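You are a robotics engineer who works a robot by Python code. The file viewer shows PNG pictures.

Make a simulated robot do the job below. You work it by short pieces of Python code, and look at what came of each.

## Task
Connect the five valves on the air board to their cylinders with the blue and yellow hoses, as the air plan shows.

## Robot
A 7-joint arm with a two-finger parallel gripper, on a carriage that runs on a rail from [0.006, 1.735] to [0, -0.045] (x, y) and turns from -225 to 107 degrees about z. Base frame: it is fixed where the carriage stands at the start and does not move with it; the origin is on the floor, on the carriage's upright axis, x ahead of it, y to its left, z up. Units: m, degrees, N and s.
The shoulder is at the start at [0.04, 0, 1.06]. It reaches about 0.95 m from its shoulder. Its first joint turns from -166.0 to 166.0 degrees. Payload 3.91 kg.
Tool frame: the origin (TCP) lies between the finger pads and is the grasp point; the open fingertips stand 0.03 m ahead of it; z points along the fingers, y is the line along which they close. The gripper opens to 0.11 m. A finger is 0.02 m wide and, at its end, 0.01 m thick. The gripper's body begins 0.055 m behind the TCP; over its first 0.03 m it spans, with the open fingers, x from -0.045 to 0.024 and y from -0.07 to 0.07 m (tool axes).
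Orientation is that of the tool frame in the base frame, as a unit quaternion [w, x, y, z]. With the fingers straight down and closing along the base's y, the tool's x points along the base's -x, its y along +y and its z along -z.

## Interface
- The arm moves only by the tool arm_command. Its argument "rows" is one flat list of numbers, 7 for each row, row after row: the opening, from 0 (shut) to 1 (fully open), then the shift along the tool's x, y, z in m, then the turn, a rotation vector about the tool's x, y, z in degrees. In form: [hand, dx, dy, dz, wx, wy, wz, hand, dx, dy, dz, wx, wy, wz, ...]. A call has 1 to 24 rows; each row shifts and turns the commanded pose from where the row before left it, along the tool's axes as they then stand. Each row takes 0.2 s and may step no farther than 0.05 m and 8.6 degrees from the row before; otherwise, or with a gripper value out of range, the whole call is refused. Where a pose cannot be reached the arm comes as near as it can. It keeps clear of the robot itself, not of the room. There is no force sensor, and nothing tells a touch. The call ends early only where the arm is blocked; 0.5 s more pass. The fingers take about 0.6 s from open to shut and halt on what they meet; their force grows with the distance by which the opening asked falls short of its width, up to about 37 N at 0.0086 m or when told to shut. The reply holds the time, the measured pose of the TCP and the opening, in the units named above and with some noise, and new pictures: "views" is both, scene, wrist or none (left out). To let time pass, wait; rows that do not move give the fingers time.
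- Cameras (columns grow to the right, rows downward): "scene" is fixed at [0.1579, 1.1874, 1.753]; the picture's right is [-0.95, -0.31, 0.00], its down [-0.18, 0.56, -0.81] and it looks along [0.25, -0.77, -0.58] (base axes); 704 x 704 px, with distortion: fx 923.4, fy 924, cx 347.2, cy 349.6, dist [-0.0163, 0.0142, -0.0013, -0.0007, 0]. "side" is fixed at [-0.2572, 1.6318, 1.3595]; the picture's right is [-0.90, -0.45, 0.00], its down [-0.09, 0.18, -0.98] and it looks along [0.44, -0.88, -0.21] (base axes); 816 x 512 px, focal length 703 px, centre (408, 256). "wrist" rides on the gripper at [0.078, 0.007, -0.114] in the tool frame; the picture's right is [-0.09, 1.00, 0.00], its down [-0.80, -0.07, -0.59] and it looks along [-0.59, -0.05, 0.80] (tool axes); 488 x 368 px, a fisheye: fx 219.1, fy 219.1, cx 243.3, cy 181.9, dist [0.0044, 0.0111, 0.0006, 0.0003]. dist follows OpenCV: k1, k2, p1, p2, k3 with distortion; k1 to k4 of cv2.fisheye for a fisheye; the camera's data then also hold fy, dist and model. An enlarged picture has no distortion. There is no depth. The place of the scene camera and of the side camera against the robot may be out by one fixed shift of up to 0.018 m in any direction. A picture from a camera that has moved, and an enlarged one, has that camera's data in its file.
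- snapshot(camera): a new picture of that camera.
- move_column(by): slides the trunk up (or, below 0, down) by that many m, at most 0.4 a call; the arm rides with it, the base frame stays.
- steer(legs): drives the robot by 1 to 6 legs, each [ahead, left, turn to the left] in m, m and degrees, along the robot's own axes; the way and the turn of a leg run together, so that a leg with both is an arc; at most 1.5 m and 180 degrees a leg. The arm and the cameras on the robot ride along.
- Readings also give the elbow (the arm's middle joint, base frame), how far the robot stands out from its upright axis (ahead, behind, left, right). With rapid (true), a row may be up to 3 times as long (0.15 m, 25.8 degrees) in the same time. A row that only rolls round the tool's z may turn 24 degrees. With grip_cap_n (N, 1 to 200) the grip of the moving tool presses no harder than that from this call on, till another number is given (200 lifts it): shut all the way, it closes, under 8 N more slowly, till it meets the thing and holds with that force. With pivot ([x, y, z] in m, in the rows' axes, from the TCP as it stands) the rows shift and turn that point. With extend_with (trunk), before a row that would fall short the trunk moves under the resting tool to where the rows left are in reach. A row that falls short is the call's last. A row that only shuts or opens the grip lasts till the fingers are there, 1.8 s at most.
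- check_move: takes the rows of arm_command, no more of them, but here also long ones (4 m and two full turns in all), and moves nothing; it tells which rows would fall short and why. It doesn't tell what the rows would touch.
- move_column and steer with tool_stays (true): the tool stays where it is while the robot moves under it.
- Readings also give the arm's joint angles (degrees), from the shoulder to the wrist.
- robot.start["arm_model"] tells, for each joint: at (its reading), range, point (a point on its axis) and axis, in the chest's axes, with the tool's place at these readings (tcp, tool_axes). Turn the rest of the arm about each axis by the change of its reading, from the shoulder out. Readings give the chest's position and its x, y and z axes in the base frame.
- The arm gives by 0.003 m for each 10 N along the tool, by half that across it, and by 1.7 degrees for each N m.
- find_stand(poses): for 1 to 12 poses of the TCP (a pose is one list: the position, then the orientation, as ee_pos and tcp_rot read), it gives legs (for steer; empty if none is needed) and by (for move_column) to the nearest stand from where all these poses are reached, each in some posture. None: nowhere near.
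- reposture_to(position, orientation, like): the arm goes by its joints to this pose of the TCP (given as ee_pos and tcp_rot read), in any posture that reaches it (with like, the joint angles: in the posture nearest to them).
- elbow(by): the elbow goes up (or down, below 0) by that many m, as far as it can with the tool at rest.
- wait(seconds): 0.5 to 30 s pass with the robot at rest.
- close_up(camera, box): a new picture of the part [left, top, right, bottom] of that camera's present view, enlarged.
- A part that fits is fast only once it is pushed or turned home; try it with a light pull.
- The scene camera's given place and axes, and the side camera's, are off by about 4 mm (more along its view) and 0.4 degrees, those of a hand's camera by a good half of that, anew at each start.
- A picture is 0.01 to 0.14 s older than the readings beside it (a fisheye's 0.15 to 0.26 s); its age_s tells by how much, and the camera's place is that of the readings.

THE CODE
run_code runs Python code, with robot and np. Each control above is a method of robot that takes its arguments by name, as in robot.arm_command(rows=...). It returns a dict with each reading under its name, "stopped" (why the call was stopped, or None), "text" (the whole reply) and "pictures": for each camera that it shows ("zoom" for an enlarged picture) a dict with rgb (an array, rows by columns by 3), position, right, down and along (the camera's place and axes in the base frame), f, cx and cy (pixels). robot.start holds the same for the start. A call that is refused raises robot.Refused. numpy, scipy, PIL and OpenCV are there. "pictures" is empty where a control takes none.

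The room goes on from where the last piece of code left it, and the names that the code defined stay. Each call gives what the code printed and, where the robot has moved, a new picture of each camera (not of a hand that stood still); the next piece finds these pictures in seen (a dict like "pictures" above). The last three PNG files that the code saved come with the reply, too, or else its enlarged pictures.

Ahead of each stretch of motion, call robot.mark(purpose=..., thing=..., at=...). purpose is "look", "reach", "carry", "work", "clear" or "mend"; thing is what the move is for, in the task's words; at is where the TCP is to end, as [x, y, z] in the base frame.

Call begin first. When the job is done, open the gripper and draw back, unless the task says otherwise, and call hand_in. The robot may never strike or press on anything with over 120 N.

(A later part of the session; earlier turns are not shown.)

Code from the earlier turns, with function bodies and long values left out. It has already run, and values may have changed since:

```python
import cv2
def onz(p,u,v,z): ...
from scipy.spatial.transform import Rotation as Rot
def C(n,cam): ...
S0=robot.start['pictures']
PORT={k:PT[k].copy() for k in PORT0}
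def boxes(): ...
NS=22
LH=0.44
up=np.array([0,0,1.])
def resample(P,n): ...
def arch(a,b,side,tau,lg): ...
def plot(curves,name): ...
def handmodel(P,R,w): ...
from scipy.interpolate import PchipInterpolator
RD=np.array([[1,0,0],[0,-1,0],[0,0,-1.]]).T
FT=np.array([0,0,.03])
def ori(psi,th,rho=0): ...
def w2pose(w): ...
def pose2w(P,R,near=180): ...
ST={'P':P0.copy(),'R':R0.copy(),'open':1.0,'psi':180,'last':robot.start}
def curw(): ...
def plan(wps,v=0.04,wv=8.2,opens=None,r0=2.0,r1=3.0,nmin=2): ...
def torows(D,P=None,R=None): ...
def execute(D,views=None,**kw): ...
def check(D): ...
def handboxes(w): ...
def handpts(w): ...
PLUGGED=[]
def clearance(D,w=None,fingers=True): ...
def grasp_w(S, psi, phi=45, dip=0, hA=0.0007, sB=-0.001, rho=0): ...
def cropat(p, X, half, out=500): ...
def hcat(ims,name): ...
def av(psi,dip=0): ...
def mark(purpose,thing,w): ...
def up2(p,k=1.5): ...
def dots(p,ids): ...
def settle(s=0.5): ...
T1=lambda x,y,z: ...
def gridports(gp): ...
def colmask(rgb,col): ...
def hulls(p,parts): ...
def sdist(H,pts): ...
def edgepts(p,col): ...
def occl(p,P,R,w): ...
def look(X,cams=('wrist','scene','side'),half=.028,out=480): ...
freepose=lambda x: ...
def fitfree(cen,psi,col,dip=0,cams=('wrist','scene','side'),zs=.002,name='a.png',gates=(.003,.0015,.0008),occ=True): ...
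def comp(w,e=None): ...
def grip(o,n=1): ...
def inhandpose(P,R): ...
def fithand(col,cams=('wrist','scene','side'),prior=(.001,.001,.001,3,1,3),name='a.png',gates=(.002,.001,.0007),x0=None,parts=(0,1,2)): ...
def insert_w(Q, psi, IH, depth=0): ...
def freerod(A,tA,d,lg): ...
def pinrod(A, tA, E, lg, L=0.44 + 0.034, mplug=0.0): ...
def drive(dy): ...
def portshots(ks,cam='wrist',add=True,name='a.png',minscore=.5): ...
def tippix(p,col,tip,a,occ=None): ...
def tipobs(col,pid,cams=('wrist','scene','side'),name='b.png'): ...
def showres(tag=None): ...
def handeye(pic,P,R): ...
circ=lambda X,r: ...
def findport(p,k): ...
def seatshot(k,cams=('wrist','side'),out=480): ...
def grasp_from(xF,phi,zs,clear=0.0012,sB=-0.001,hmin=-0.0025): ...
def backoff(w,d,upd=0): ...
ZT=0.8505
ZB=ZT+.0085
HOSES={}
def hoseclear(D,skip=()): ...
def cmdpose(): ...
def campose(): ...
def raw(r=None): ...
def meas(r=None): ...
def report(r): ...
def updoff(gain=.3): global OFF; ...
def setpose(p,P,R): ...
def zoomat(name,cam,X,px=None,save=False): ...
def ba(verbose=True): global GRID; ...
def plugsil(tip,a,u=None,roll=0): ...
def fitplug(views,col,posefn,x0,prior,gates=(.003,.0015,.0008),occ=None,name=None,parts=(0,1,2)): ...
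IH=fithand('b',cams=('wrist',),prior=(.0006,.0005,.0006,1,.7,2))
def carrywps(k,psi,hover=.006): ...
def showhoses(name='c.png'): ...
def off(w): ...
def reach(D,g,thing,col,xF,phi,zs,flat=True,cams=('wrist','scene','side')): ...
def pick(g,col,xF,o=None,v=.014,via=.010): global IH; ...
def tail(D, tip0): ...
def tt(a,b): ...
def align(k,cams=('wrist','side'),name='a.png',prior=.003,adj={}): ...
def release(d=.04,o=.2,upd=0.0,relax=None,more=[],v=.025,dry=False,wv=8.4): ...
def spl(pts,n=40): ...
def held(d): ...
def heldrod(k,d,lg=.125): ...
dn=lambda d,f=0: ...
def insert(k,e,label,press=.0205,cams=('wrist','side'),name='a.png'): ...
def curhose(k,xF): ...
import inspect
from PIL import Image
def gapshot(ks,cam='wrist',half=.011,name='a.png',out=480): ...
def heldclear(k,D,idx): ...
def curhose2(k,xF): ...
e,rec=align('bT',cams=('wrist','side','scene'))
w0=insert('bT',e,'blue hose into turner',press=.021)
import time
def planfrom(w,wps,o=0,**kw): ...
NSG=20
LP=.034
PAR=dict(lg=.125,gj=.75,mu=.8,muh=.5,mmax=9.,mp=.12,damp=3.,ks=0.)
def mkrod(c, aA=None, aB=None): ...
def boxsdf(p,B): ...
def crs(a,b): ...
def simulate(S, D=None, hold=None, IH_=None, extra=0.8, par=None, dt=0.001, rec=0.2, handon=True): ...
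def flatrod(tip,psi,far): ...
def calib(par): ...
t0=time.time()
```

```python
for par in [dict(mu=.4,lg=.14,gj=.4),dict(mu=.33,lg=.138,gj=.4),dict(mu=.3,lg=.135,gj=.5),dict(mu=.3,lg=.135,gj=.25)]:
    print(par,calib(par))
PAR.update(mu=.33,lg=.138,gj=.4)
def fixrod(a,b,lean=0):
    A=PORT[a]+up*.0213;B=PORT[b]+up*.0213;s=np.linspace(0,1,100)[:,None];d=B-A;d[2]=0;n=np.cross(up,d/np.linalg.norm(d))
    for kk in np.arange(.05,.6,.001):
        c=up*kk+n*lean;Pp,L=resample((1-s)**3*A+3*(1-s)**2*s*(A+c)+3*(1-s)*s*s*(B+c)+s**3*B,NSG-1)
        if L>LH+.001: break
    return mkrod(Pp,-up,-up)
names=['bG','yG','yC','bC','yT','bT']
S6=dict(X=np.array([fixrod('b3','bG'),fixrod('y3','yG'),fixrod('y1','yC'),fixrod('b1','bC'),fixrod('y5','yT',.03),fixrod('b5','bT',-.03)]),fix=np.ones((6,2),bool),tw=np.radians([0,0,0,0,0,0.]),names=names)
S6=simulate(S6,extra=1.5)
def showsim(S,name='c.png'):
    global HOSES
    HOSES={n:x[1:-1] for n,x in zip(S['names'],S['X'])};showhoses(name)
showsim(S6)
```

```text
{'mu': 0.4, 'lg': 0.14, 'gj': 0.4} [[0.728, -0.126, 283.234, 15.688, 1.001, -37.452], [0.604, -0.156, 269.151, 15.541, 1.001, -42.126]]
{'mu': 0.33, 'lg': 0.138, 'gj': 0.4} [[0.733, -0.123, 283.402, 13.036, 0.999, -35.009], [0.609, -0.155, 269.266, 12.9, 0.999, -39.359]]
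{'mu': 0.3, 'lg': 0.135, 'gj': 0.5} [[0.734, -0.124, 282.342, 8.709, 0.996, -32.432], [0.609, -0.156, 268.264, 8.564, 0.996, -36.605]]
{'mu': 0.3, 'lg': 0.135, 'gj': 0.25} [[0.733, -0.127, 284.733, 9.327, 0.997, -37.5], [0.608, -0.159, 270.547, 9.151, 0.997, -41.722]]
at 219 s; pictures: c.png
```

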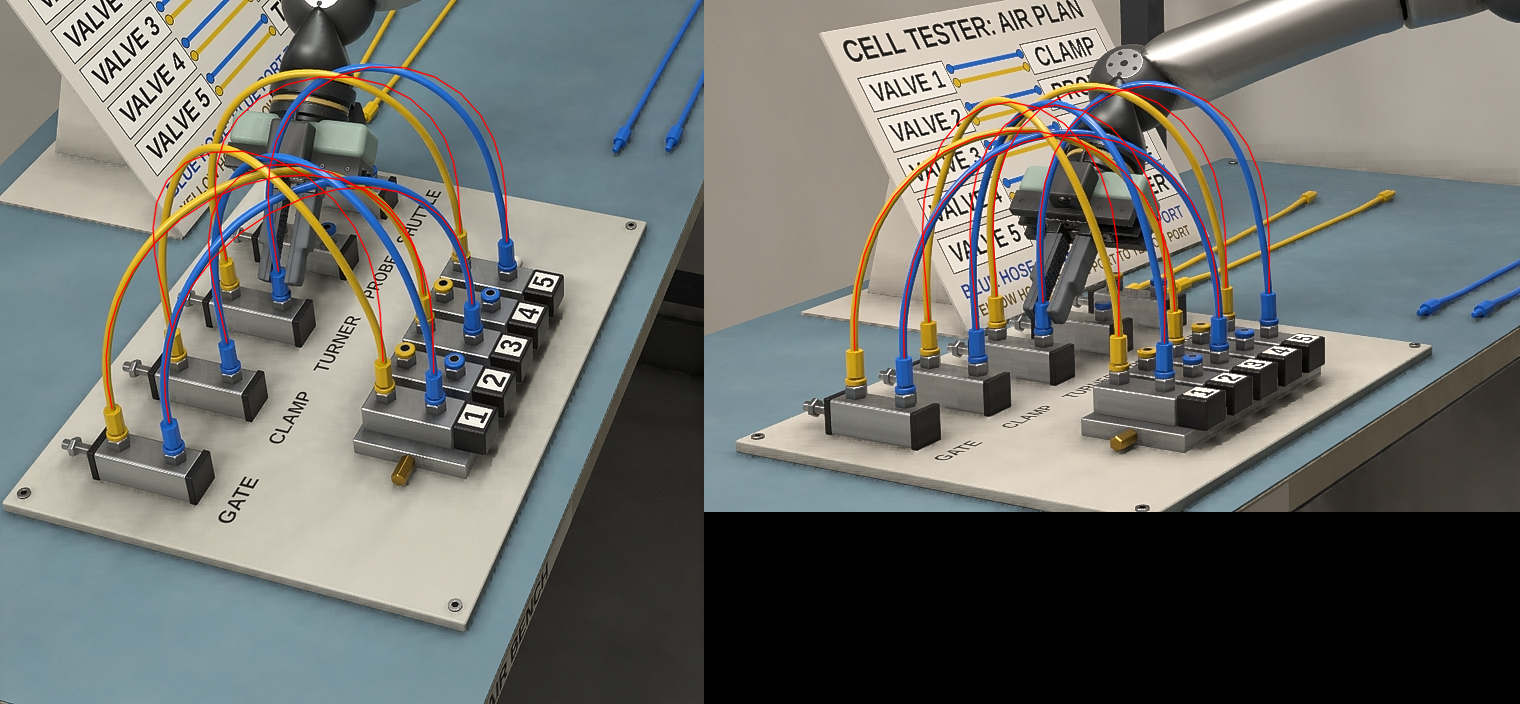

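```python
src=inspect.getsource(simulate).replace("lv=np.r_[h/2,[h]*(N-3),h/2]","lv=np.r_[h*p.get('root',1.),[h]*(N-3),h*p.get('root',1.)]")
exec(src)
for par in [dict(root=1.),dict(root=1.,lg=.142),dict(root=1.3,lg=.142)]: print(par,calib(par))
PAR.update(root=1.1,lg=.14)
S6=simulate(S6,extra=1.); showsim(S6)
# the spare hoses as they lie now
p=C(S0['scene'],'scene')
for nm,uv in [('Y4 near',(233,327)),('Y4 far',(329,197)),('Y5 near',(209,337)),('Y5 far',(287,201)),('B3 near',(379,342)),('B3 far',(454,207)),('B1 near',(411,340)),('B1 far',(472,206))]: print(nm,onz(p,*uv,.8565))
def addrod(S,x,name,fix=(False,False),tw=0.):
    return dict(X=np.concatenate([S['X'],x[None]]),fix=np.vstack([S['fix'],fix]),tw=np.r_[S['tw'],tw],names=S['names']+[name])
def endinfo(S,r=-1):
    x=S['X'][r];a=x[-1]-x[-2];return np.r_[x[-1],np.degrees(np.arctan2(a[1],a[0]))%360,np.degrees(-np.arcsin(a[2]/np.linalg.norm(a))),np.degrees(S['tw'][r])].round(3).tolist()
def touches(S):
    d={}
    for j,l in S['touch']:
        for k in l: d.setdefault(k,[]).append(j)
    return {k:(min(v),max(v)) for k,v in d.items()}
def withins(w_,D_,depth=.02):
    return np.vstack([np.r_[w_,0],D_,[D_[-1]]*2]+[D_[-1]-np.r_[0,0,z,0,0,0,0] for z in np.linspace(0,depth,5)[1:]])
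wY4=np.r_[.7376,-.0163,.8581,91.6,43,0]
one=dict(X=flatrod((.737,.006),91.6,(.736,-.499))[None],fix=np.zeros((1,2),bool),tw=np.zeros(1),names=['yP'])
for psi in (205,225):
    hv=carrywps('yP',psi,.007);end=[hv+np.r_[-.008,-.012,.028,-2,2,0],hv+np.r_[0,0,.015,0,0,0],hv]
    for nm,mid in [('direct',[[.73,.03,.95,125,12,0],[.725,.11,.98,170,-24,0]]),('pitch first',[[.72,.03,.95,92,-5,0],[.71,.12,.98,125,-44,0]]),('swing',[[.67,.04,.95,110,10,0],[.63,.11,.98,150,-30,0],[.67,.17,.985,190,-45,0]])]:
        D_=planfrom(wY4,[wY4+np.r_[-.003,.003,.03,0,-6,0]]+mid+end,v=.035,wv=8.4)
        S=simulate(one,withins(wY4,D_),(0,0),extra=.5);print(psi,nm,len(D_),endinfo(S),touches(S),hoseclear(D_))
```

```text
{'root': 1.0} [[0.727, -0.146, 281.993, 5.452, 0.986, -39.632], [0.598, -0.176, 267.896, 5.448, 0.986, -43.831]]
{'root': 1.0, 'lg': 0.142} [[0.732, -0.141, 282.705, 8.957, 0.99, -39.06], [0.604, -0.172, 268.83, 8.84, 0.99, -43.6]]
{'root': 1.3, 'lg': 0.142} [[0.728, -0.152, 281.892, 5.458, 0.983, -41.167], [0.598, -0.182, 267.897, 5.452, 0.983, -45.475]]
Y4 near [0.7372 0.0093 0.8565]
Y4 far [ 0.7359 -0.4984  0.8565]
Y5 near [0.7639 0.0483 0.8565]
Y5 far [ 0.8145 -0.4551  0.8565]
B3 near [ 0.4888 -0.0215  0.8565]
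B3 far [ 0.4732 -0.5306  0.8565]
B1 near [ 0.4397 -0.0426  0.8565]
B1 far [ 0.4384 -0.546   0.8565]
205 direct 22 [0.819, -0.188, 0.853, 270.015, 5.347, -69.278] {} {'yTb': (27, 19), 'bTb': (35, 18)}
205 pitch first 26 [0.749, -0.197, 0.853, 258.575, 5.369, -81.159] {} {'yGb': (37, 15), 'yTb': (-2, 15), 'bTb': (-2, 16)}
205 swing 23 [0.746, -0.196, 0.853, 257.484, 5.365, -81.748] {} {'yTb': (18, 16), 'bTb': (10, 15)}
225 direct 24 [0.819, -0.187, 0.853, 269.019, 5.325, -86.832] {} {}
225 pitch first 28 [0.751, -0.196, 0.853, 258.069, 5.349, -98.964] {} {'yGb': (38, 14), 'yTb': (-2, 15), 'bTb': (-1, 13)}
225 swing 25 [0.747, -0.197, 0.853, 257.712, 5.346, -101.118] {} {'yTb': (15, 16), 'bTb': (8, 15)}
at 219 s; pictures: c.png
```

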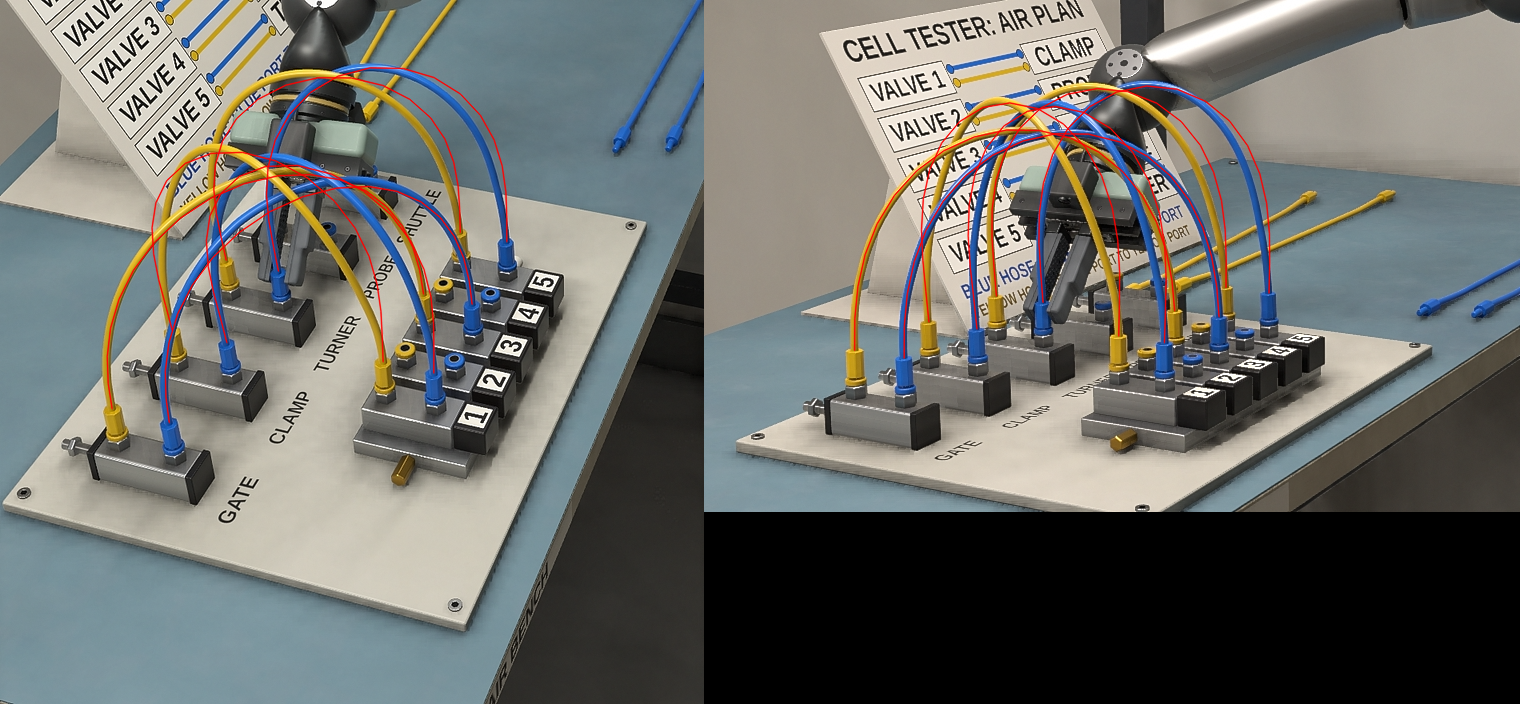

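```python
PAR.update(root=.5,lg=.138); S6=simulate(S6,extra=1.); HOSES={n:x[1:-1] for n,x in zip(S6['names'],S6['X'])}
def wroll(F,psa,dip,roll,phi=47.5):
    R=Rot.from_rotvec(-av(psa,dip)*np.radians(roll)).as_matrix()@ori(psa,90-phi-dip)
    return pose2w(np.array(F)-R@FT,R,psa+roll)
for psi in (210,220):
    hv=carrywps('yP',psi,.007);end=[hv+np.r_[-.004,-.014,.026,-2,0,0],hv+np.r_[0,0,.015,0,0,0],hv]
    for nm,mid in [('roll 90',[wroll([.728,.02,.945],90,28,38),wroll([.715,.11,.975],90,62,85)]),('roll 75',[wroll([.722,.02,.945],82,28,42),wroll([.705,.11,.975],70,62,105)]),('roll 75 x',[wroll([.705,.02,.945],82,28,42),wroll([.675,.11,.975],70,62,105)])]:
        D_=planfrom(wY4,[wY4+np.r_[-.003,.003,.03,0,-6,0]]+mid+end,v=.035,wv=8.4)
        S=simulate(one,withins(wY4,D_),(0,0),extra=.5);print(psi,nm,len(D_),endinfo(S),touches(S),hoseclear(D_),clearance(D_[2:]))
print(D_.round(3))
```

```text
210 roll 90 23 [0.746, -0.179, 0.853, 256.86, 9.731, -84.591] {} {'yTb': (34, 20)} {'fingers': (24.4, 20), 'body': (72.0, 20), 'cam': (62.8, 20)}
210 roll 75 24 [0.725, -0.18, 0.853, 253.518, 9.623, -89.113] {} {'yTb': (34, 21)} {'fingers': (24.4, 21), 'body': (72.0, 21), 'cam': (62.8, 21)}
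210 roll 75 x 24 [0.712, -0.179, 0.853, 251.243, 9.538, -91.767] {} {'yTb': (35, 21)} {'fingers': (24.4, 21), 'body': (72.0, 21), 'cam': (62.8, 21)}
220 roll 90 24 [0.749, -0.179, 0.853, 256.992, 9.539, -93.29] {} {} {'fingers': (24.4, 21), 'body': (71.9, 21), 'cam': (85.3, 21)}
220 roll 75 25 [0.728, -0.18, 0.853, 253.629, 9.434, -97.597] {} {} {'fingers': (24.4, 22), 'body': (71.9, 22), 'cam': (84.8, 12)}
220 roll 75 x 25 [0.715, -0.179, 0.853, 251.408, 9.349, -100.256] {} {} {'fingers': (24.4, 22), 'body': (71.9, 22), 'cam': (84.9, 13)}
[[  0.737  -0.016   0.866  91.6    41.558   0.      0.   ]
 [  0.734  -0.013   0.889  91.602  36.679  -0.007   0.   ]
 [  0.729  -0.008   0.908  92.933  29.517  -4.145   0.   ]
 [  0.724  -0.003   0.919  95.416  24.445 -11.308   0.   ]
 [  0.719   0.002   0.927  98.323  20.188 -18.893   0.   ]
 [  0.715   0.007   0.933 101.569  15.999 -26.251   0.   ]
 [  0.71    0.013   0.939 105.237  11.234 -32.755   0.   ]
 [  0.705   0.021   0.946 109.352   4.996 -36.54    0.   ]
 [  0.7     0.03    0.951 113.07   -2.233 -37.787   0.   ]
 [  0.695   0.039   0.956 116.479  -9.599 -38.735   0.   ]
 [  0.691   0.049   0.96  119.85  -16.966 -39.517   0.   ]
 [  0.687   0.059   0.964 123.341 -24.256 -40.184   0.   ]
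 [  0.683   0.07    0.968 127.116 -31.385 -40.761   0.   ]
 [  0.68    0.082   0.971 131.421 -38.181 -41.253   0.   ]
 [  0.676   0.096   0.974 136.759 -44.16  -41.641   0.   ]
 [  0.675   0.111   0.975 144.098 -47.15  -41.806   0.   ]
 [  0.676   0.124   0.975 154.119 -47.255 -38.932   0.   ]
 [  0.68    0.135   0.974 165.863 -47.341 -32.198   0.   ]
 [  0.685   0.145   0.973 177.967 -47.405 -23.706   0.   ]
 [  0.691   0.155   0.971 190.105 -47.454 -14.717   0.   ]
 [  0.699   0.167   0.968 202.229 -47.489  -6.203   0.   ]
 [  0.708   0.187   0.963 213.802 -47.509  -0.011   0.   ]
 [  0.716   0.21    0.955 220.219 -47.512   1.011   0.   ]
 [  0.717   0.214   0.939 220.746 -47.512   1.011   0.   ]
 [  0.717   0.214   0.934 220.746 -47.512   1.011   0.   ]]
at 219 s; pictures: none, as the robot has not moved
```

```python
def drawsim(Ss,Ds=None,name='a.png',sc=1150):
    # top and two side views of model states
    ims=[]
    for i,S in enumerate(Ss):
        X=S['X'] if isinstance(S,dict) else S[0];nm=S['names'] if isinstance(S,dict) else S[1];col=[]
        for ax,(u0,v0),(H,Wd) in [((0,1),(.36,.52),(560,560)),((0,2),(.36,1.2),(400,560)),((1,2),(.02,1.2),(400,560))]:
            im=np.full((H,Wd,3),255,np.uint8);f=lambda P:np.round(np.c_[(P[:,ax[0]]-u0)*sc,(v0-P[:,ax[1]])*sc]).astype(np.int32)
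            for b in boxes()[1:]: q=f(np.array([b[0::2],b[1::2]]));cv2.rectangle(im,tuple(map(int,q[0])),tuple(map(int,q[1])),(190,190,190),1)
            if Ds is not None and Ds[i] is not None:
                P,R=w2pose(Ds[i][:6])
                for b in handboxes(max(.012,Ds[i][6]*.11)):
                    c=np.array([[x,y,z] for x in b[:2] for y in b[2:4] for z in b[4:]])@R.T+P;cv2.polylines(im,[cv2.convexHull(f(c))],True,(0,130,0),1)
            segs=[]
            dep={(0,1):lambda p:p[2],(0,2):lambda p:-p[1],(1,2):lambda p:p[0]}[ax]
            for x,n in zip(X,nm):
                c=(30,90,220) if n[0]=='b' else (225,175,0)
                if n==nm[-1]: c=(160,0,200) if n[0]=='b' else (230,70,0)
                segs+=[(dep((x[j]+x[j+1])/2),f(x[j:j+2]),c) for j in range(len(x)-1)]
            for _,q,c in sorted(segs,key=lambda s:s[0]): cv2.line(im,tuple(map(int,q[0])),tuple(map(int,q[1])),c,6,cv2.LINE_AA)
            col.append(im)
        ims.append(np.vstack(col))
    Image.fromarray(np.hstack(ims)).save(name)
def ihphi(phi): 
    g_=grasp_w(np.zeros(3),0,phi,0,hA=.0005);P,R=w2pose(g_);return np.r_[R.T@(np.array([-.01,0,0])-P),phi,0,0]
def simgrasp(S,phi,r=-1):
    x=S['X'][r];a=(x[-1]-x[-2])/LP;ps=np.degrees(np.arctan2(a[1],a[0]))%360;dp=np.degrees(-np.arcsin(a[2]));return grasp_w(x[-1]-a*.014,ps,phi,dp,hA=.0005)
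hv=carrywps('yP',210,.007)
D1=planfrom(wY4,[wY4+np.r_[-.003,.003,.03,0,-6,0],wroll([.705,.02,.945],82,28,40),wroll([.675,.11,.975],70,62,100),hv+np.r_[-.004,-.014,.026,-2,0,0],hv+np.r_[0,0,.015,0,0,0],hv],v=.035,wv=8.4)
t0=time.time()
Sa=simulate(addrod(S6,one['X'][0],'yP'),withins(wY4,D1),(6,0),extra=.5);Sa['fix'][6,0]=True;print(len(D1),endinfo(Sa),touches(Sa),time.time()-t0)
ih=ihphi(52);g2=simgrasp(Sa,52);hv2=insert_w(PORT['y2'],180,ih,-.007);print(ih,g2,hv2)
D2=planfrom(g2,[g2+np.r_[-.005,.012,.035,-1,-8,0],[.62,-.02,.99,228,-22,0],[.50,.13,1.05,198,-48,0],[.465,.27,1.055,183,-52,0],[.478,.343,1.0,180,-52,0],hv2+np.r_[-.03,0,.022,0,0,0],hv2+np.r_[0,0,.012,0,0,0],hv2],v=.04,wv=8.4)
Sb=simulate(Sa,withins(g2,D2),(6,1),IH_=ih,extra=.5);print(len(D2),touches(Sb),hoseclear(D2),clearance(D2[3:]))
DD=withins(g2,D2);js=[13,17,len(DD)-1]
drawsim([(Sb['traj'][j-1],Sb['names']) for j in js],[DD[j] for j in js])
```

```text
24 [0.712, -0.179, 0.853, 251.315, 9.547, -91.867] {} 6.095358610153198
[-0.0013  0.      0.0298 52.      0.      0.    ] [  0.7196  -0.1582   0.8577 251.3151  28.4525   0.    ] [  0.549    0.3428   0.9401 180.     -52.       0.    ]
24 {} {'bGf': (9, 21), 'bGb': (15, 23), 'yGf': (19, 22), 'yCf': (19, 22), 'bCf': (15, 23), 'bCb': (10, 23)} {'fingers': (17.5, 20), 'body': (55.5, 20), 'cam': (93.8, 20)}
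at 219 s; pictures: a.png
```

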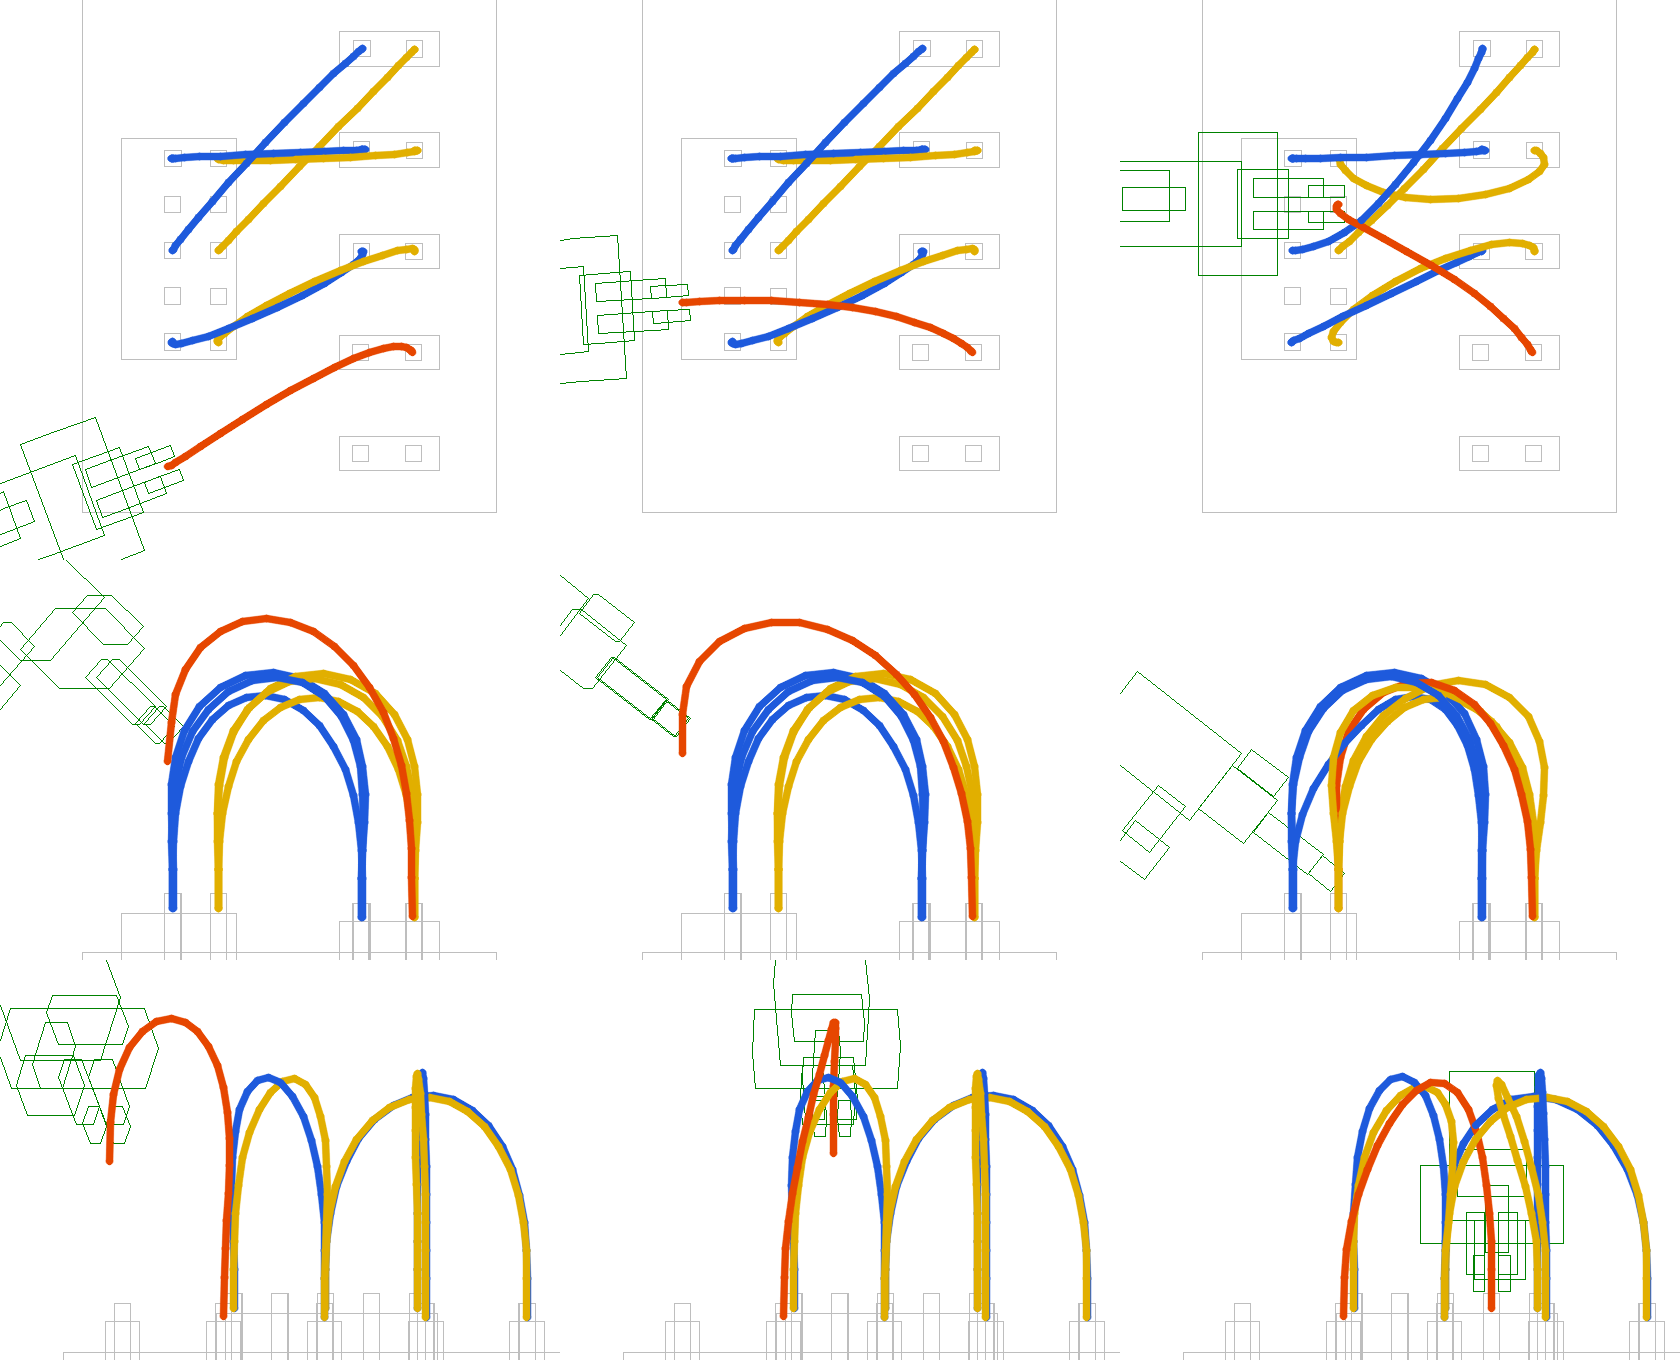

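```python
Sb['fix'][6]=True; S7=simulate(Sb,extra=.5)
def sethoses(S):
    global HOSES
    HOSES={n:x[1:-1] for n,x,f in zip(S['names'],S['X'],S['fix']) if f.any()}
sethoses(S7); ih47=ihphi(47.5); ih=ihphi(52)
res={}
for nm,tip,ps,far in [('B3',(.4888,-.023),90,(.4732,-.5306)),('B1',(.440,-.043),91,(.4384,-.546))]:
    wB=np.r_[np.array(tip)-av(ps)[:2]*.0223,.8581,ps,43,0];hv=insert_w(PORT['b2'],178,ih47,-.007)
    D1=planfrom(wB,[wB+np.r_[-.001,.003,.03,2,-6,0],[.465,.04,.95,120,10,0],[.45,.17,.985,160,-30,0],[.455,.30,.985,177,-47,0],hv+np.r_[-.025,0,.028,0,0,0],hv+np.r_[0,0,.015,0,0,0],hv],v=.035,wv=8.4)
    Sc=simulate(addrod(S7,flatrod(tip,ps,far),'bP'),withins(wB,D1),(7,0),IH_=ih47,extra=.5);Sc['fix'][7,0]=True
    print(nm,len(D1),endinfo(Sc),touches(Sc),hoseclear(D1));res[nm]=(Sc,withins(wB,D1))
Sc,DD=res['B3']
Sc2=simulate(Sc,extra=.6);g2=simgrasp(Sc2,47.5);hv2=insert_w(PORT['bP'],262,ih47,-.007);print(g2)
D2=planfrom(g2,[g2+np.r_[0,.008,.035,0,-8,0],[.53,.0,.99,272,-15,0],[.60,.09,1.06,266,-44,0],[.665,.17,1.03,262,-47.5,0],hv2+np.r_[0,-.008,.035,0,0,0],hv2+np.r_[0,0,.012,0,0,0],hv2],v=.035,wv=8.4)
Sd=simulate(Sc2,withins(g2,D2),(7,1),IH_=ih47,extra=.5);print(len(D2),touches(Sd),hoseclear(D2),clearance(D2[3:]))
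DD2=withins(g2,D2)
drawsim([Sc,(Sd['traj'][9],Sd['names']),Sd],[DD[-1],DD2[10],DD2[-1]])
```

```text
B3 22 [0.547, -0.055, 0.853, 282.461, 14.441, -90.392] {} {'bGf': (21, 21), 'yGf': (39, 21), 'yCf': (38, 20), 'bCf': (17, 20), 'bCb': (37, 21), 'yPf': (31, 20)}
B1 22 [0.539, -0.057, 0.853, 280.326, 14.448, -88.524] {} {'bGf': (21, 21), 'yGf': (39, 21), 'yCf': (38, 20), 'bCf': (17, 20), 'bCb': (37, 21), 'yPf': (31, 20)}
[  0.542   -0.035    0.8599 282.4706  28.4348   0.    ]
19 {} {'yPf': (23, 16)} {'fingers': (22.0, 15), 'body': (69.1, 15), 'cam': (84.7, 15)}
at 219 s; pictures: a.png
```

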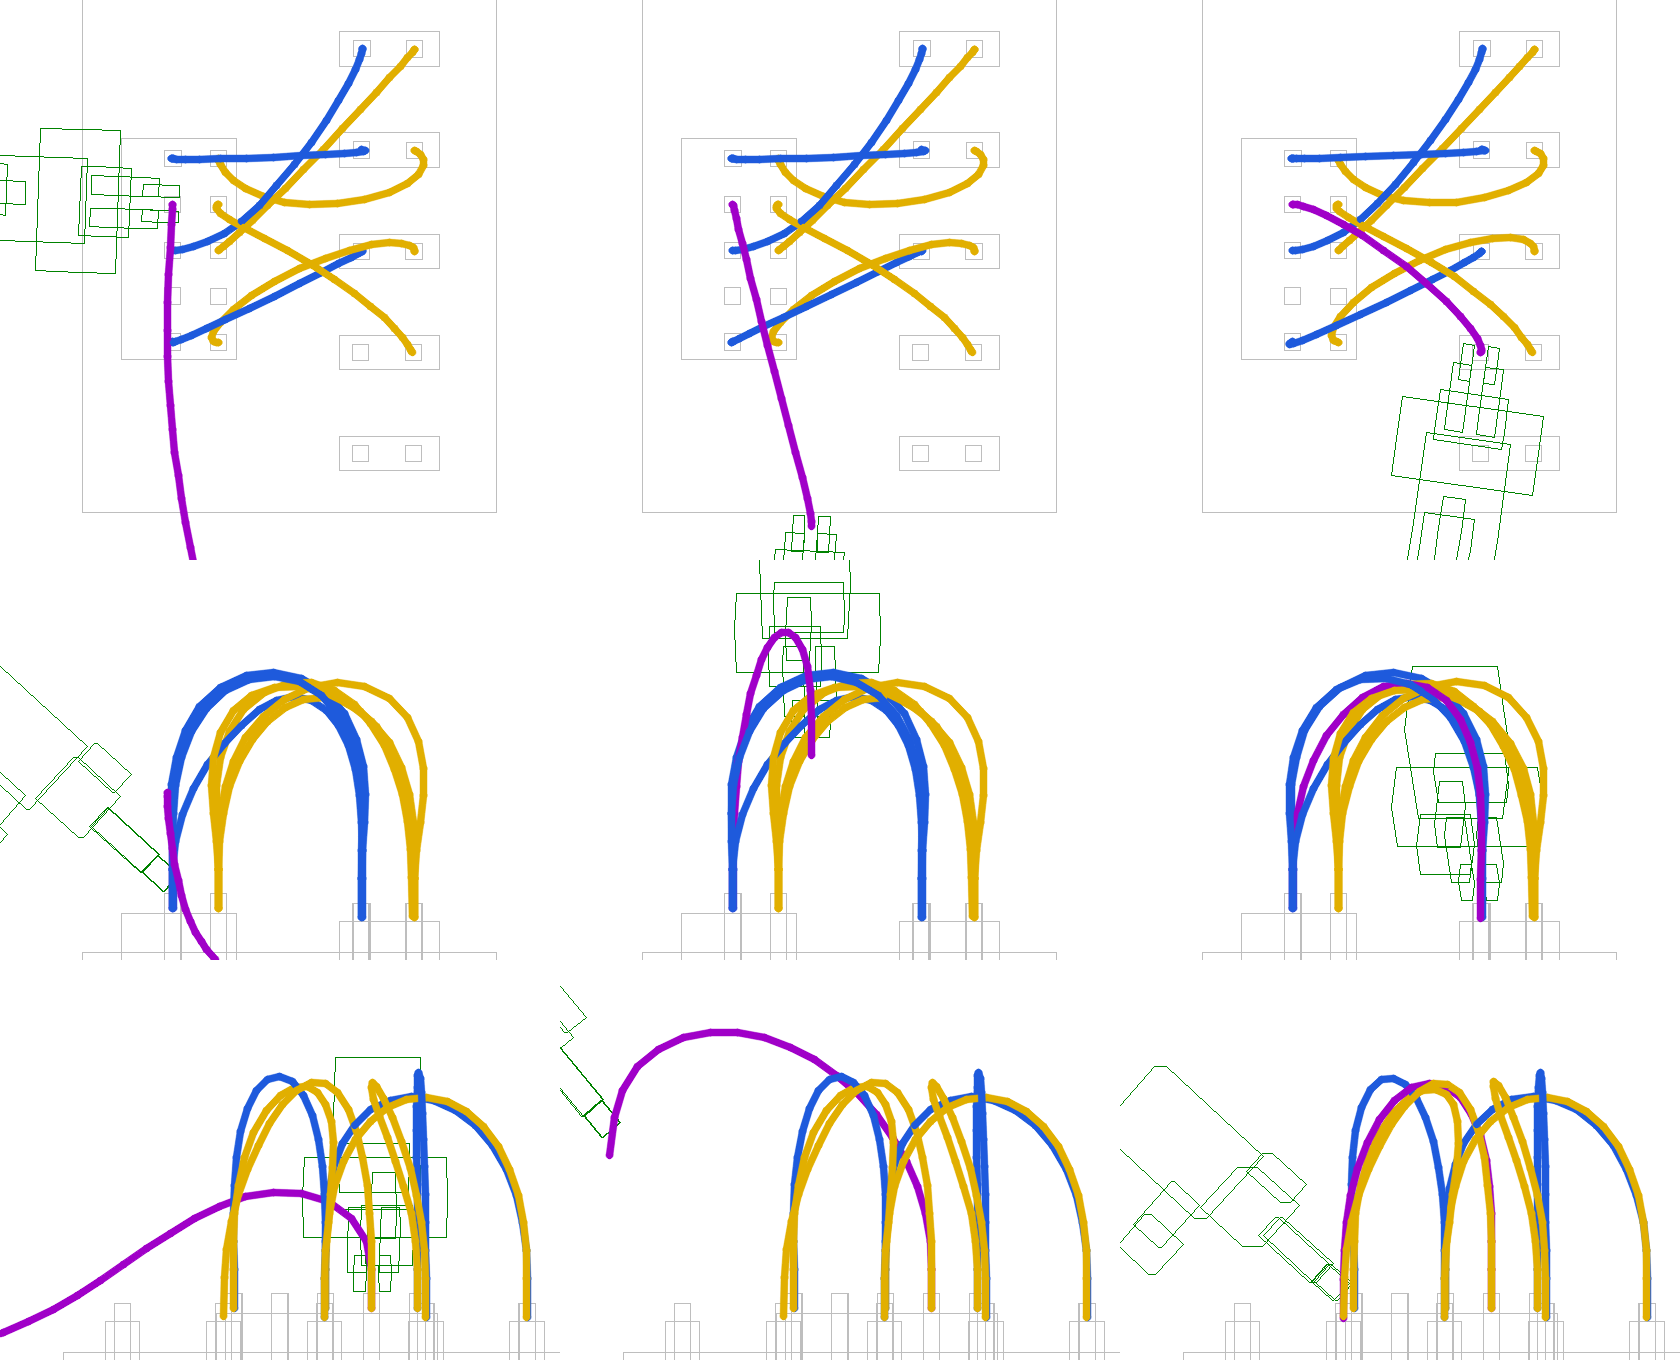

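```python
Sd['fix'][7]=True; S8=simulate(Sd,extra=.5); sethoses(S8)
wY5=np.r_[np.array([.7642,.048])-av(96)[:2]*.0223,.8581,96,43,0]
one5=dict(X=flatrod((.7642,.048),96,(.8145,-.4551))[None],fix=np.zeros((1,2),bool),tw=np.zeros(1),names=['yS'])
hv=insert_w(PORT['yS'],205,ih47,-.007);end=[hv+np.r_[-.008,-.008,.026,-2,0,0],hv+np.r_[0,0,.015,0,0,0],hv]
best=None
for nm,mid in [('a',[wroll([.72,.04,.945],82,28,40),wroll([.69,.08,.975],70,62,100)]),('b',[wroll([.70,.04,.945],78,28,42),wroll([.665,.085,.975],60,62,108)]),('c',[wroll([.70,.04,.945],72,28,45),wroll([.66,.085,.975],45,60,120)])]:
    D1=planfrom(wY5,[wY5+np.r_[-.005,.003,.03,0,-6,0]]+mid+end,v=.035,wv=8.4)
    S=simulate(one5,withins(wY5,D1),(0,0),IH_=ih47,extra=.5);print(nm,len(D1),endinfo(S),touches(S),hoseclear(D1),clearance(D1[2:]))
    if nm=='b': best=D1
Se=simulate(addrod(S8,one5['X'][0],'yS'),withins(wY5,best),(8,0),IH_=ih47,extra=.5);Se['fix'][8,0]=True
g2=simgrasp(Se,52);hv2=insert_w(PORT['y4'],180,ih,-.007)
D2=planfrom(g2,[g2+np.r_[-.005,.012,.035,-1,-8,0],[.62,-.10,.99,228,-22,0],[.51,.05,1.04,198,-48,0],[.468,.19,1.04,183,-52,0],[.478,.263,.995,180,-52,0],hv2+np.r_[-.03,0,.022,0,0,0],hv2+np.r_[0,0,.012,0,0,0],hv2],v=.04,wv=8.4)
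Sf=simulate(Se,withins(g2,D2),(8,1),IH_=ih,extra=.5);print(len(D2),touches(Sf),hoseclear(D2),clearance(D2[3:]));DDf=withins(g2,D2)
Sf['fix'][8]=True;S9=simulate(Sf,extra=.5);sethoses(S9)
tip,ps,far=(.440,-.043),91,(.4384,-.546)
wB=np.r_[np.array(tip)-av(ps)[:2]*.0223,.8581,ps,43,0];hv=insert_w(PORT['b4'],178,ih47,-.007)
D1=planfrom(wB,[wB+np.r_[.001,.003,.03,2,-6,0],[.447,.02,.95,120,10,0],[.452,.12,.985,158,-28,0],[.46,.23,.985,177,-47,0],hv+np.r_[-.022,0,.028,0,0,0],hv+np.r_[0,0,.015,0,0,0],hv],v=.035,wv=8.4)
Sg=simulate(addrod(S9,flatrod(tip,ps,far),'bS'),withins(wB,D1),(9,0),IH_=ih47,extra=.5);Sg['fix'][9,0]=True;print(len(D1),endinfo(Sg),touches(Sg),hoseclear(D1));DDg=withins(wB,D1)
g2=simgrasp(Sg,47.5);hv2=insert_w(PORT['bS'],262,ih47,-.007)
D2=planfrom(g2,[g2+np.r_[0,.008,.035,0,-8,0],[.54,-.08,.98,272,-15,0],[.61,.01,1.03,266,-44,0],[.665,.09,1.01,262,-47.5,0],hv2+np.r_[0,-.008,.035,0,0,0],hv2+np.r_[0,0,.012,0,0,0],hv2],v=.035,wv=8.4)
Sh=simulate(Sg,withins(g2,D2),(9,1),IH_=ih47,extra=.5);print(len(D2),touches(Sh),hoseclear(D2),clearance(D2[3:]))
drawsim([Sf,Sg,Sh],[DDf[-1],DDg[-1],withins(g2,D2)[-1]])
sethoses(S6)
```

```text
a 23 [0.765, -0.269, 0.853, 260.407, 9.07, -83.386] {} {} {'fingers': (22.1, 20), 'body': (63.6, 0), 'cam': (87.7, 20)}
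b 24 [0.749, -0.271, 0.853, 257.899, 8.971, -87.331] {} {} {'fingers': (22.1, 21), 'body': (65.0, 0), 'cam': (80.8, 12)}
c 25 [0.736, -0.271, 0.853, 255.606, 8.908, -89.826] {} {} {'fingers': (22.1, 22), 'body': (64.8, 0), 'cam': (62.3, 13)}
24 {} {'bGf': (15, 23), 'bGb': (29, 23), 'yGf': (21, 23), 'yTf': (17, 22), 'yTb': (37, 23), 'bTf': (16, 23), 'bTb': (9, 23), 'bPb': (26, 23)} {'fingers': (17.5, 20), 'body': (55.5, 20), 'cam': (93.8, 20)}
21 [0.533, -0.137, 0.853, 277.25, 15.088, -87.614] {} {'bGf': (21, 20), 'yGf': (39, 20), 'yTf': (39, 19), 'bTf': (22, 20), 'ySf': (31, 19)}
18 {} {'ySf': (25, 15)} {'fingers': (22.0, 14), 'body': (100.0, 14), 'cam': (96.2, 14)}
at 219 s; pictures: a.png
```

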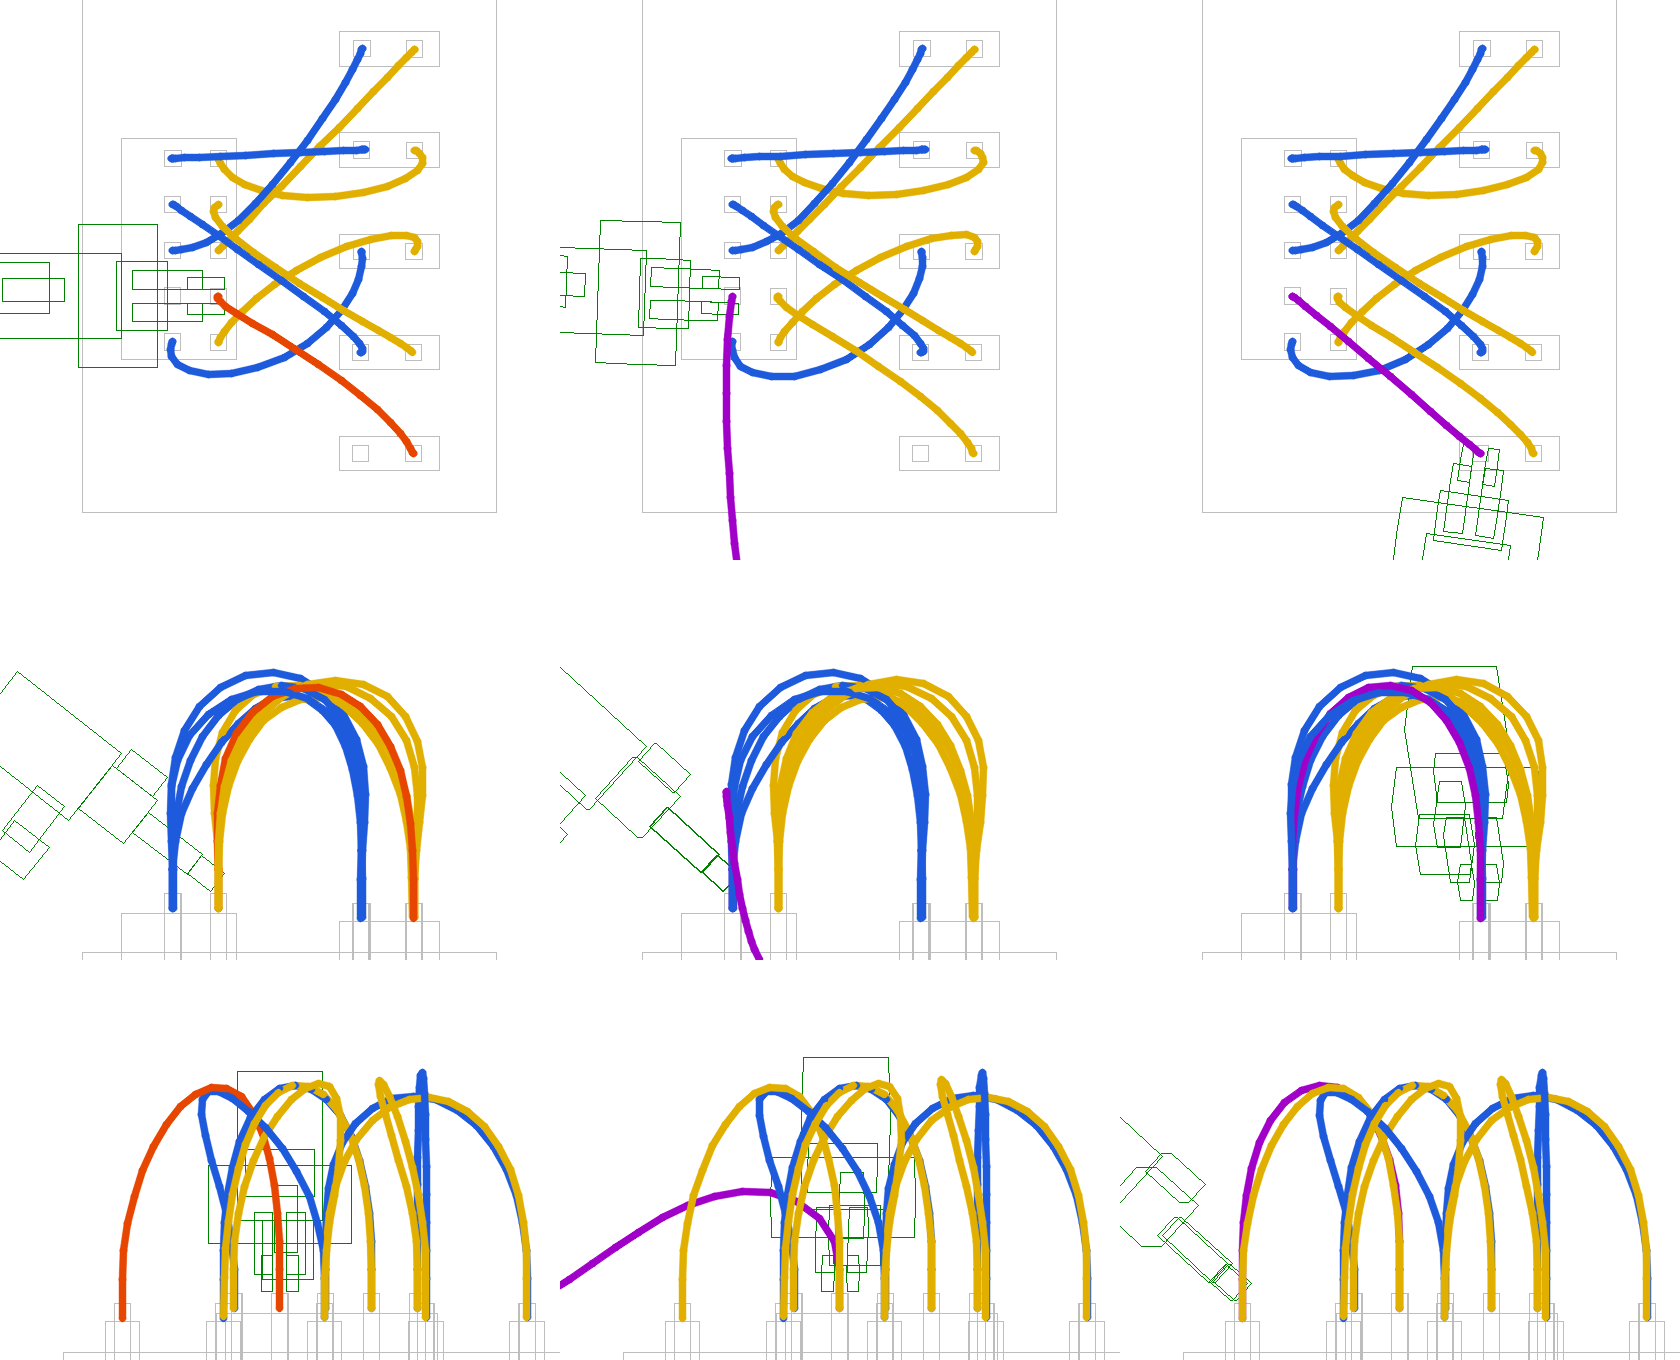

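```python
w=w0+np.r_[0,0,-.0133,0,0,0]
release(relax=w,d=.04,more=[[.678,.225,.975,262,-44,0]],v=.03,dry=True)
release(relax=w,d=.04,more=[[.678,.225,.975,262,-44,0]],v=.03); PLUGGED+=['bT']
xF=fitfree([.7376,-.015,.8565],91.6,'y',dip=0,cams=('scene','side'),zs=.0005,name='b.png',occ=False)
xF[4]=0;xF[2]=ZT+.006
g=grasp_from(xF,47,ZT,clear=.0008); pre=backoff(g,.012,.02); pre[3]+=4; print(g)
for wps in ([[.69,.15,.99,228,-28,0],[.71,.075,.99,180,-2,0],[.73,.01,.945,128,27,0],pre],):
    D=plan(wps,v=.04,wv=8.5,r0=1.5,r1=2); print(len(D),check(np.vstack([D,np.r_[g,.2]])),clearance(D),hoseclear(D))
```

```text
8 every row is in reach {'fingers': (43.8, 0), 'body': (90.2, 0), 'cam': (67.6, 0)} {'yTf': (36, 0), 'bTf': (30, 0)}
t 221.0 stop None F [0.6798 0.2236 0.9741] err mm [ 1.8 -1.4 -0.9] rot [-0.22 -0.02 -0.15] w 0.0221 q [19.1, 56.3, 51.1, 75.9, 1.4, 44.8, -73.4] chest [0.0, -0.0329, 1.0607]
plug centre [ 0.737  -0.0177  0.8562] psi,dip,roll [89.9758  0.2535 -9.971 ] sd [0.4538 0.7687 0.3692] [0.4989 0.4728 2.403 ]
hA 0.8
[ 0.737  -0.016   0.8581 89.9758 43.      0.    ]
25 would fall short: row 16, 17, 18, 19, 20 (row 16: the arm is stretched; short by 0.016 m and 9.0 degrees; another posture of the arm reaches the last pose; with extend_with the robot looks for a place from which the rows are in reach) {'fingers': (29.6, 24), 'body': (53.5, 24), 'cam': (122.3, 0)} {}
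at 221 s; pictures: scene, wrist, side, b.png
```

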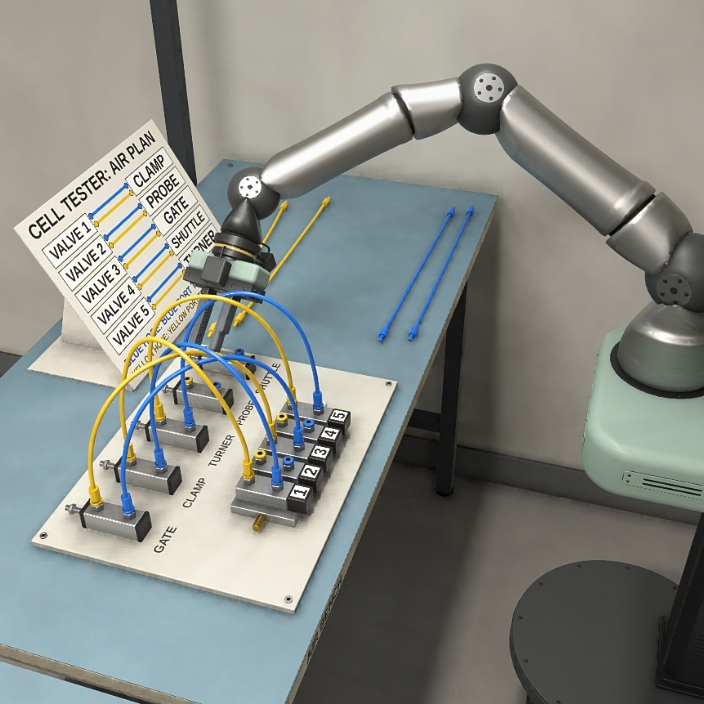

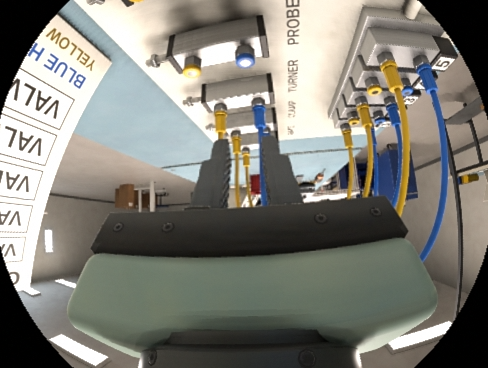

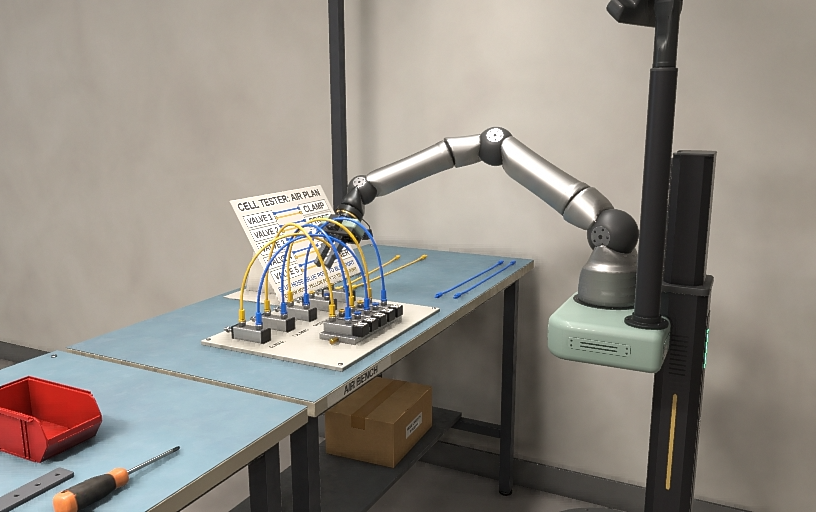

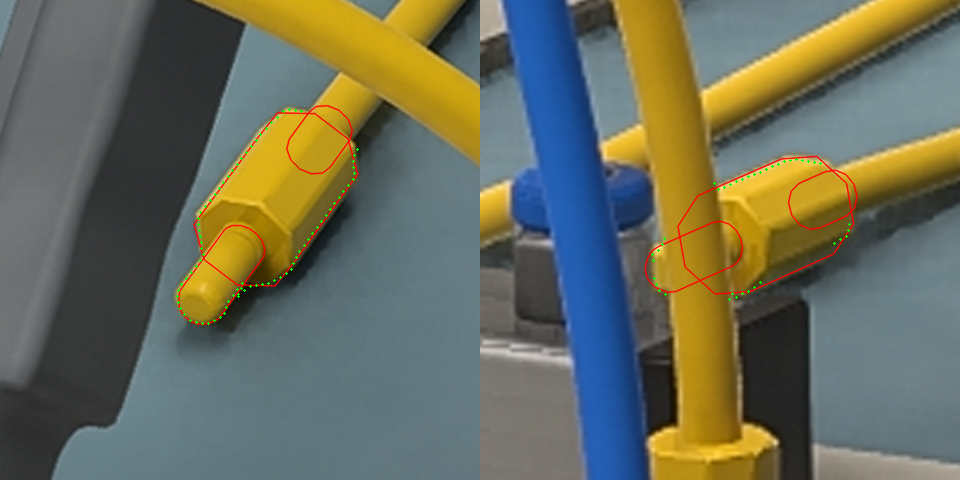

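```python
def wristd(D):
    sh=np.array([.04,-.033,1.06]);return np.array([np.linalg.norm(w2pose(d[:6])[0]-w2pose(d[:6])[1][:,2]*.205-sh) for d in D])
print(wristd(D).round(3))
pre=backoff(g,.012,.022)+np.r_[-.002,0,0,8,-8,0]
for wps in ([[.68,.15,.985,228,-32,0],[.685,.08,.975,180,-14,0],[.71,.015,.935,130,13,0],pre],):
    D=plan(wps,v=.04,wv=8.55,r0=1.5,r1=2); print(len(D),check(np.vstack([D,np.r_[g,.2]])),clearance(D),hoseclear(D));print(wristd(np.vstack([D,np.r_[g,.2]])).round(3))
```

```text
[0.623 0.612 0.603 0.6   0.6   0.604 0.613 0.624 0.639 0.655 0.672 0.689 0.706 0.721 0.735 0.746 0.755 0.76  0.763 0.761 0.757 0.749 0.738 0.728
 0.724]
24 every row is in reach {'fingers': (32.7, 23), 'body': (57.6, 23), 'cam': (121.9, 0)} {}
[0.622 0.606 0.593 0.584 0.578 0.576 0.577 0.582 0.589 0.599 0.611 0.625 0.64  0.656 0.671 0.686 0.699 0.709 0.717 0.723 0.726 0.727 0.726 0.725
 0.712]
at 221 s; pictures: scene, wrist, side
```

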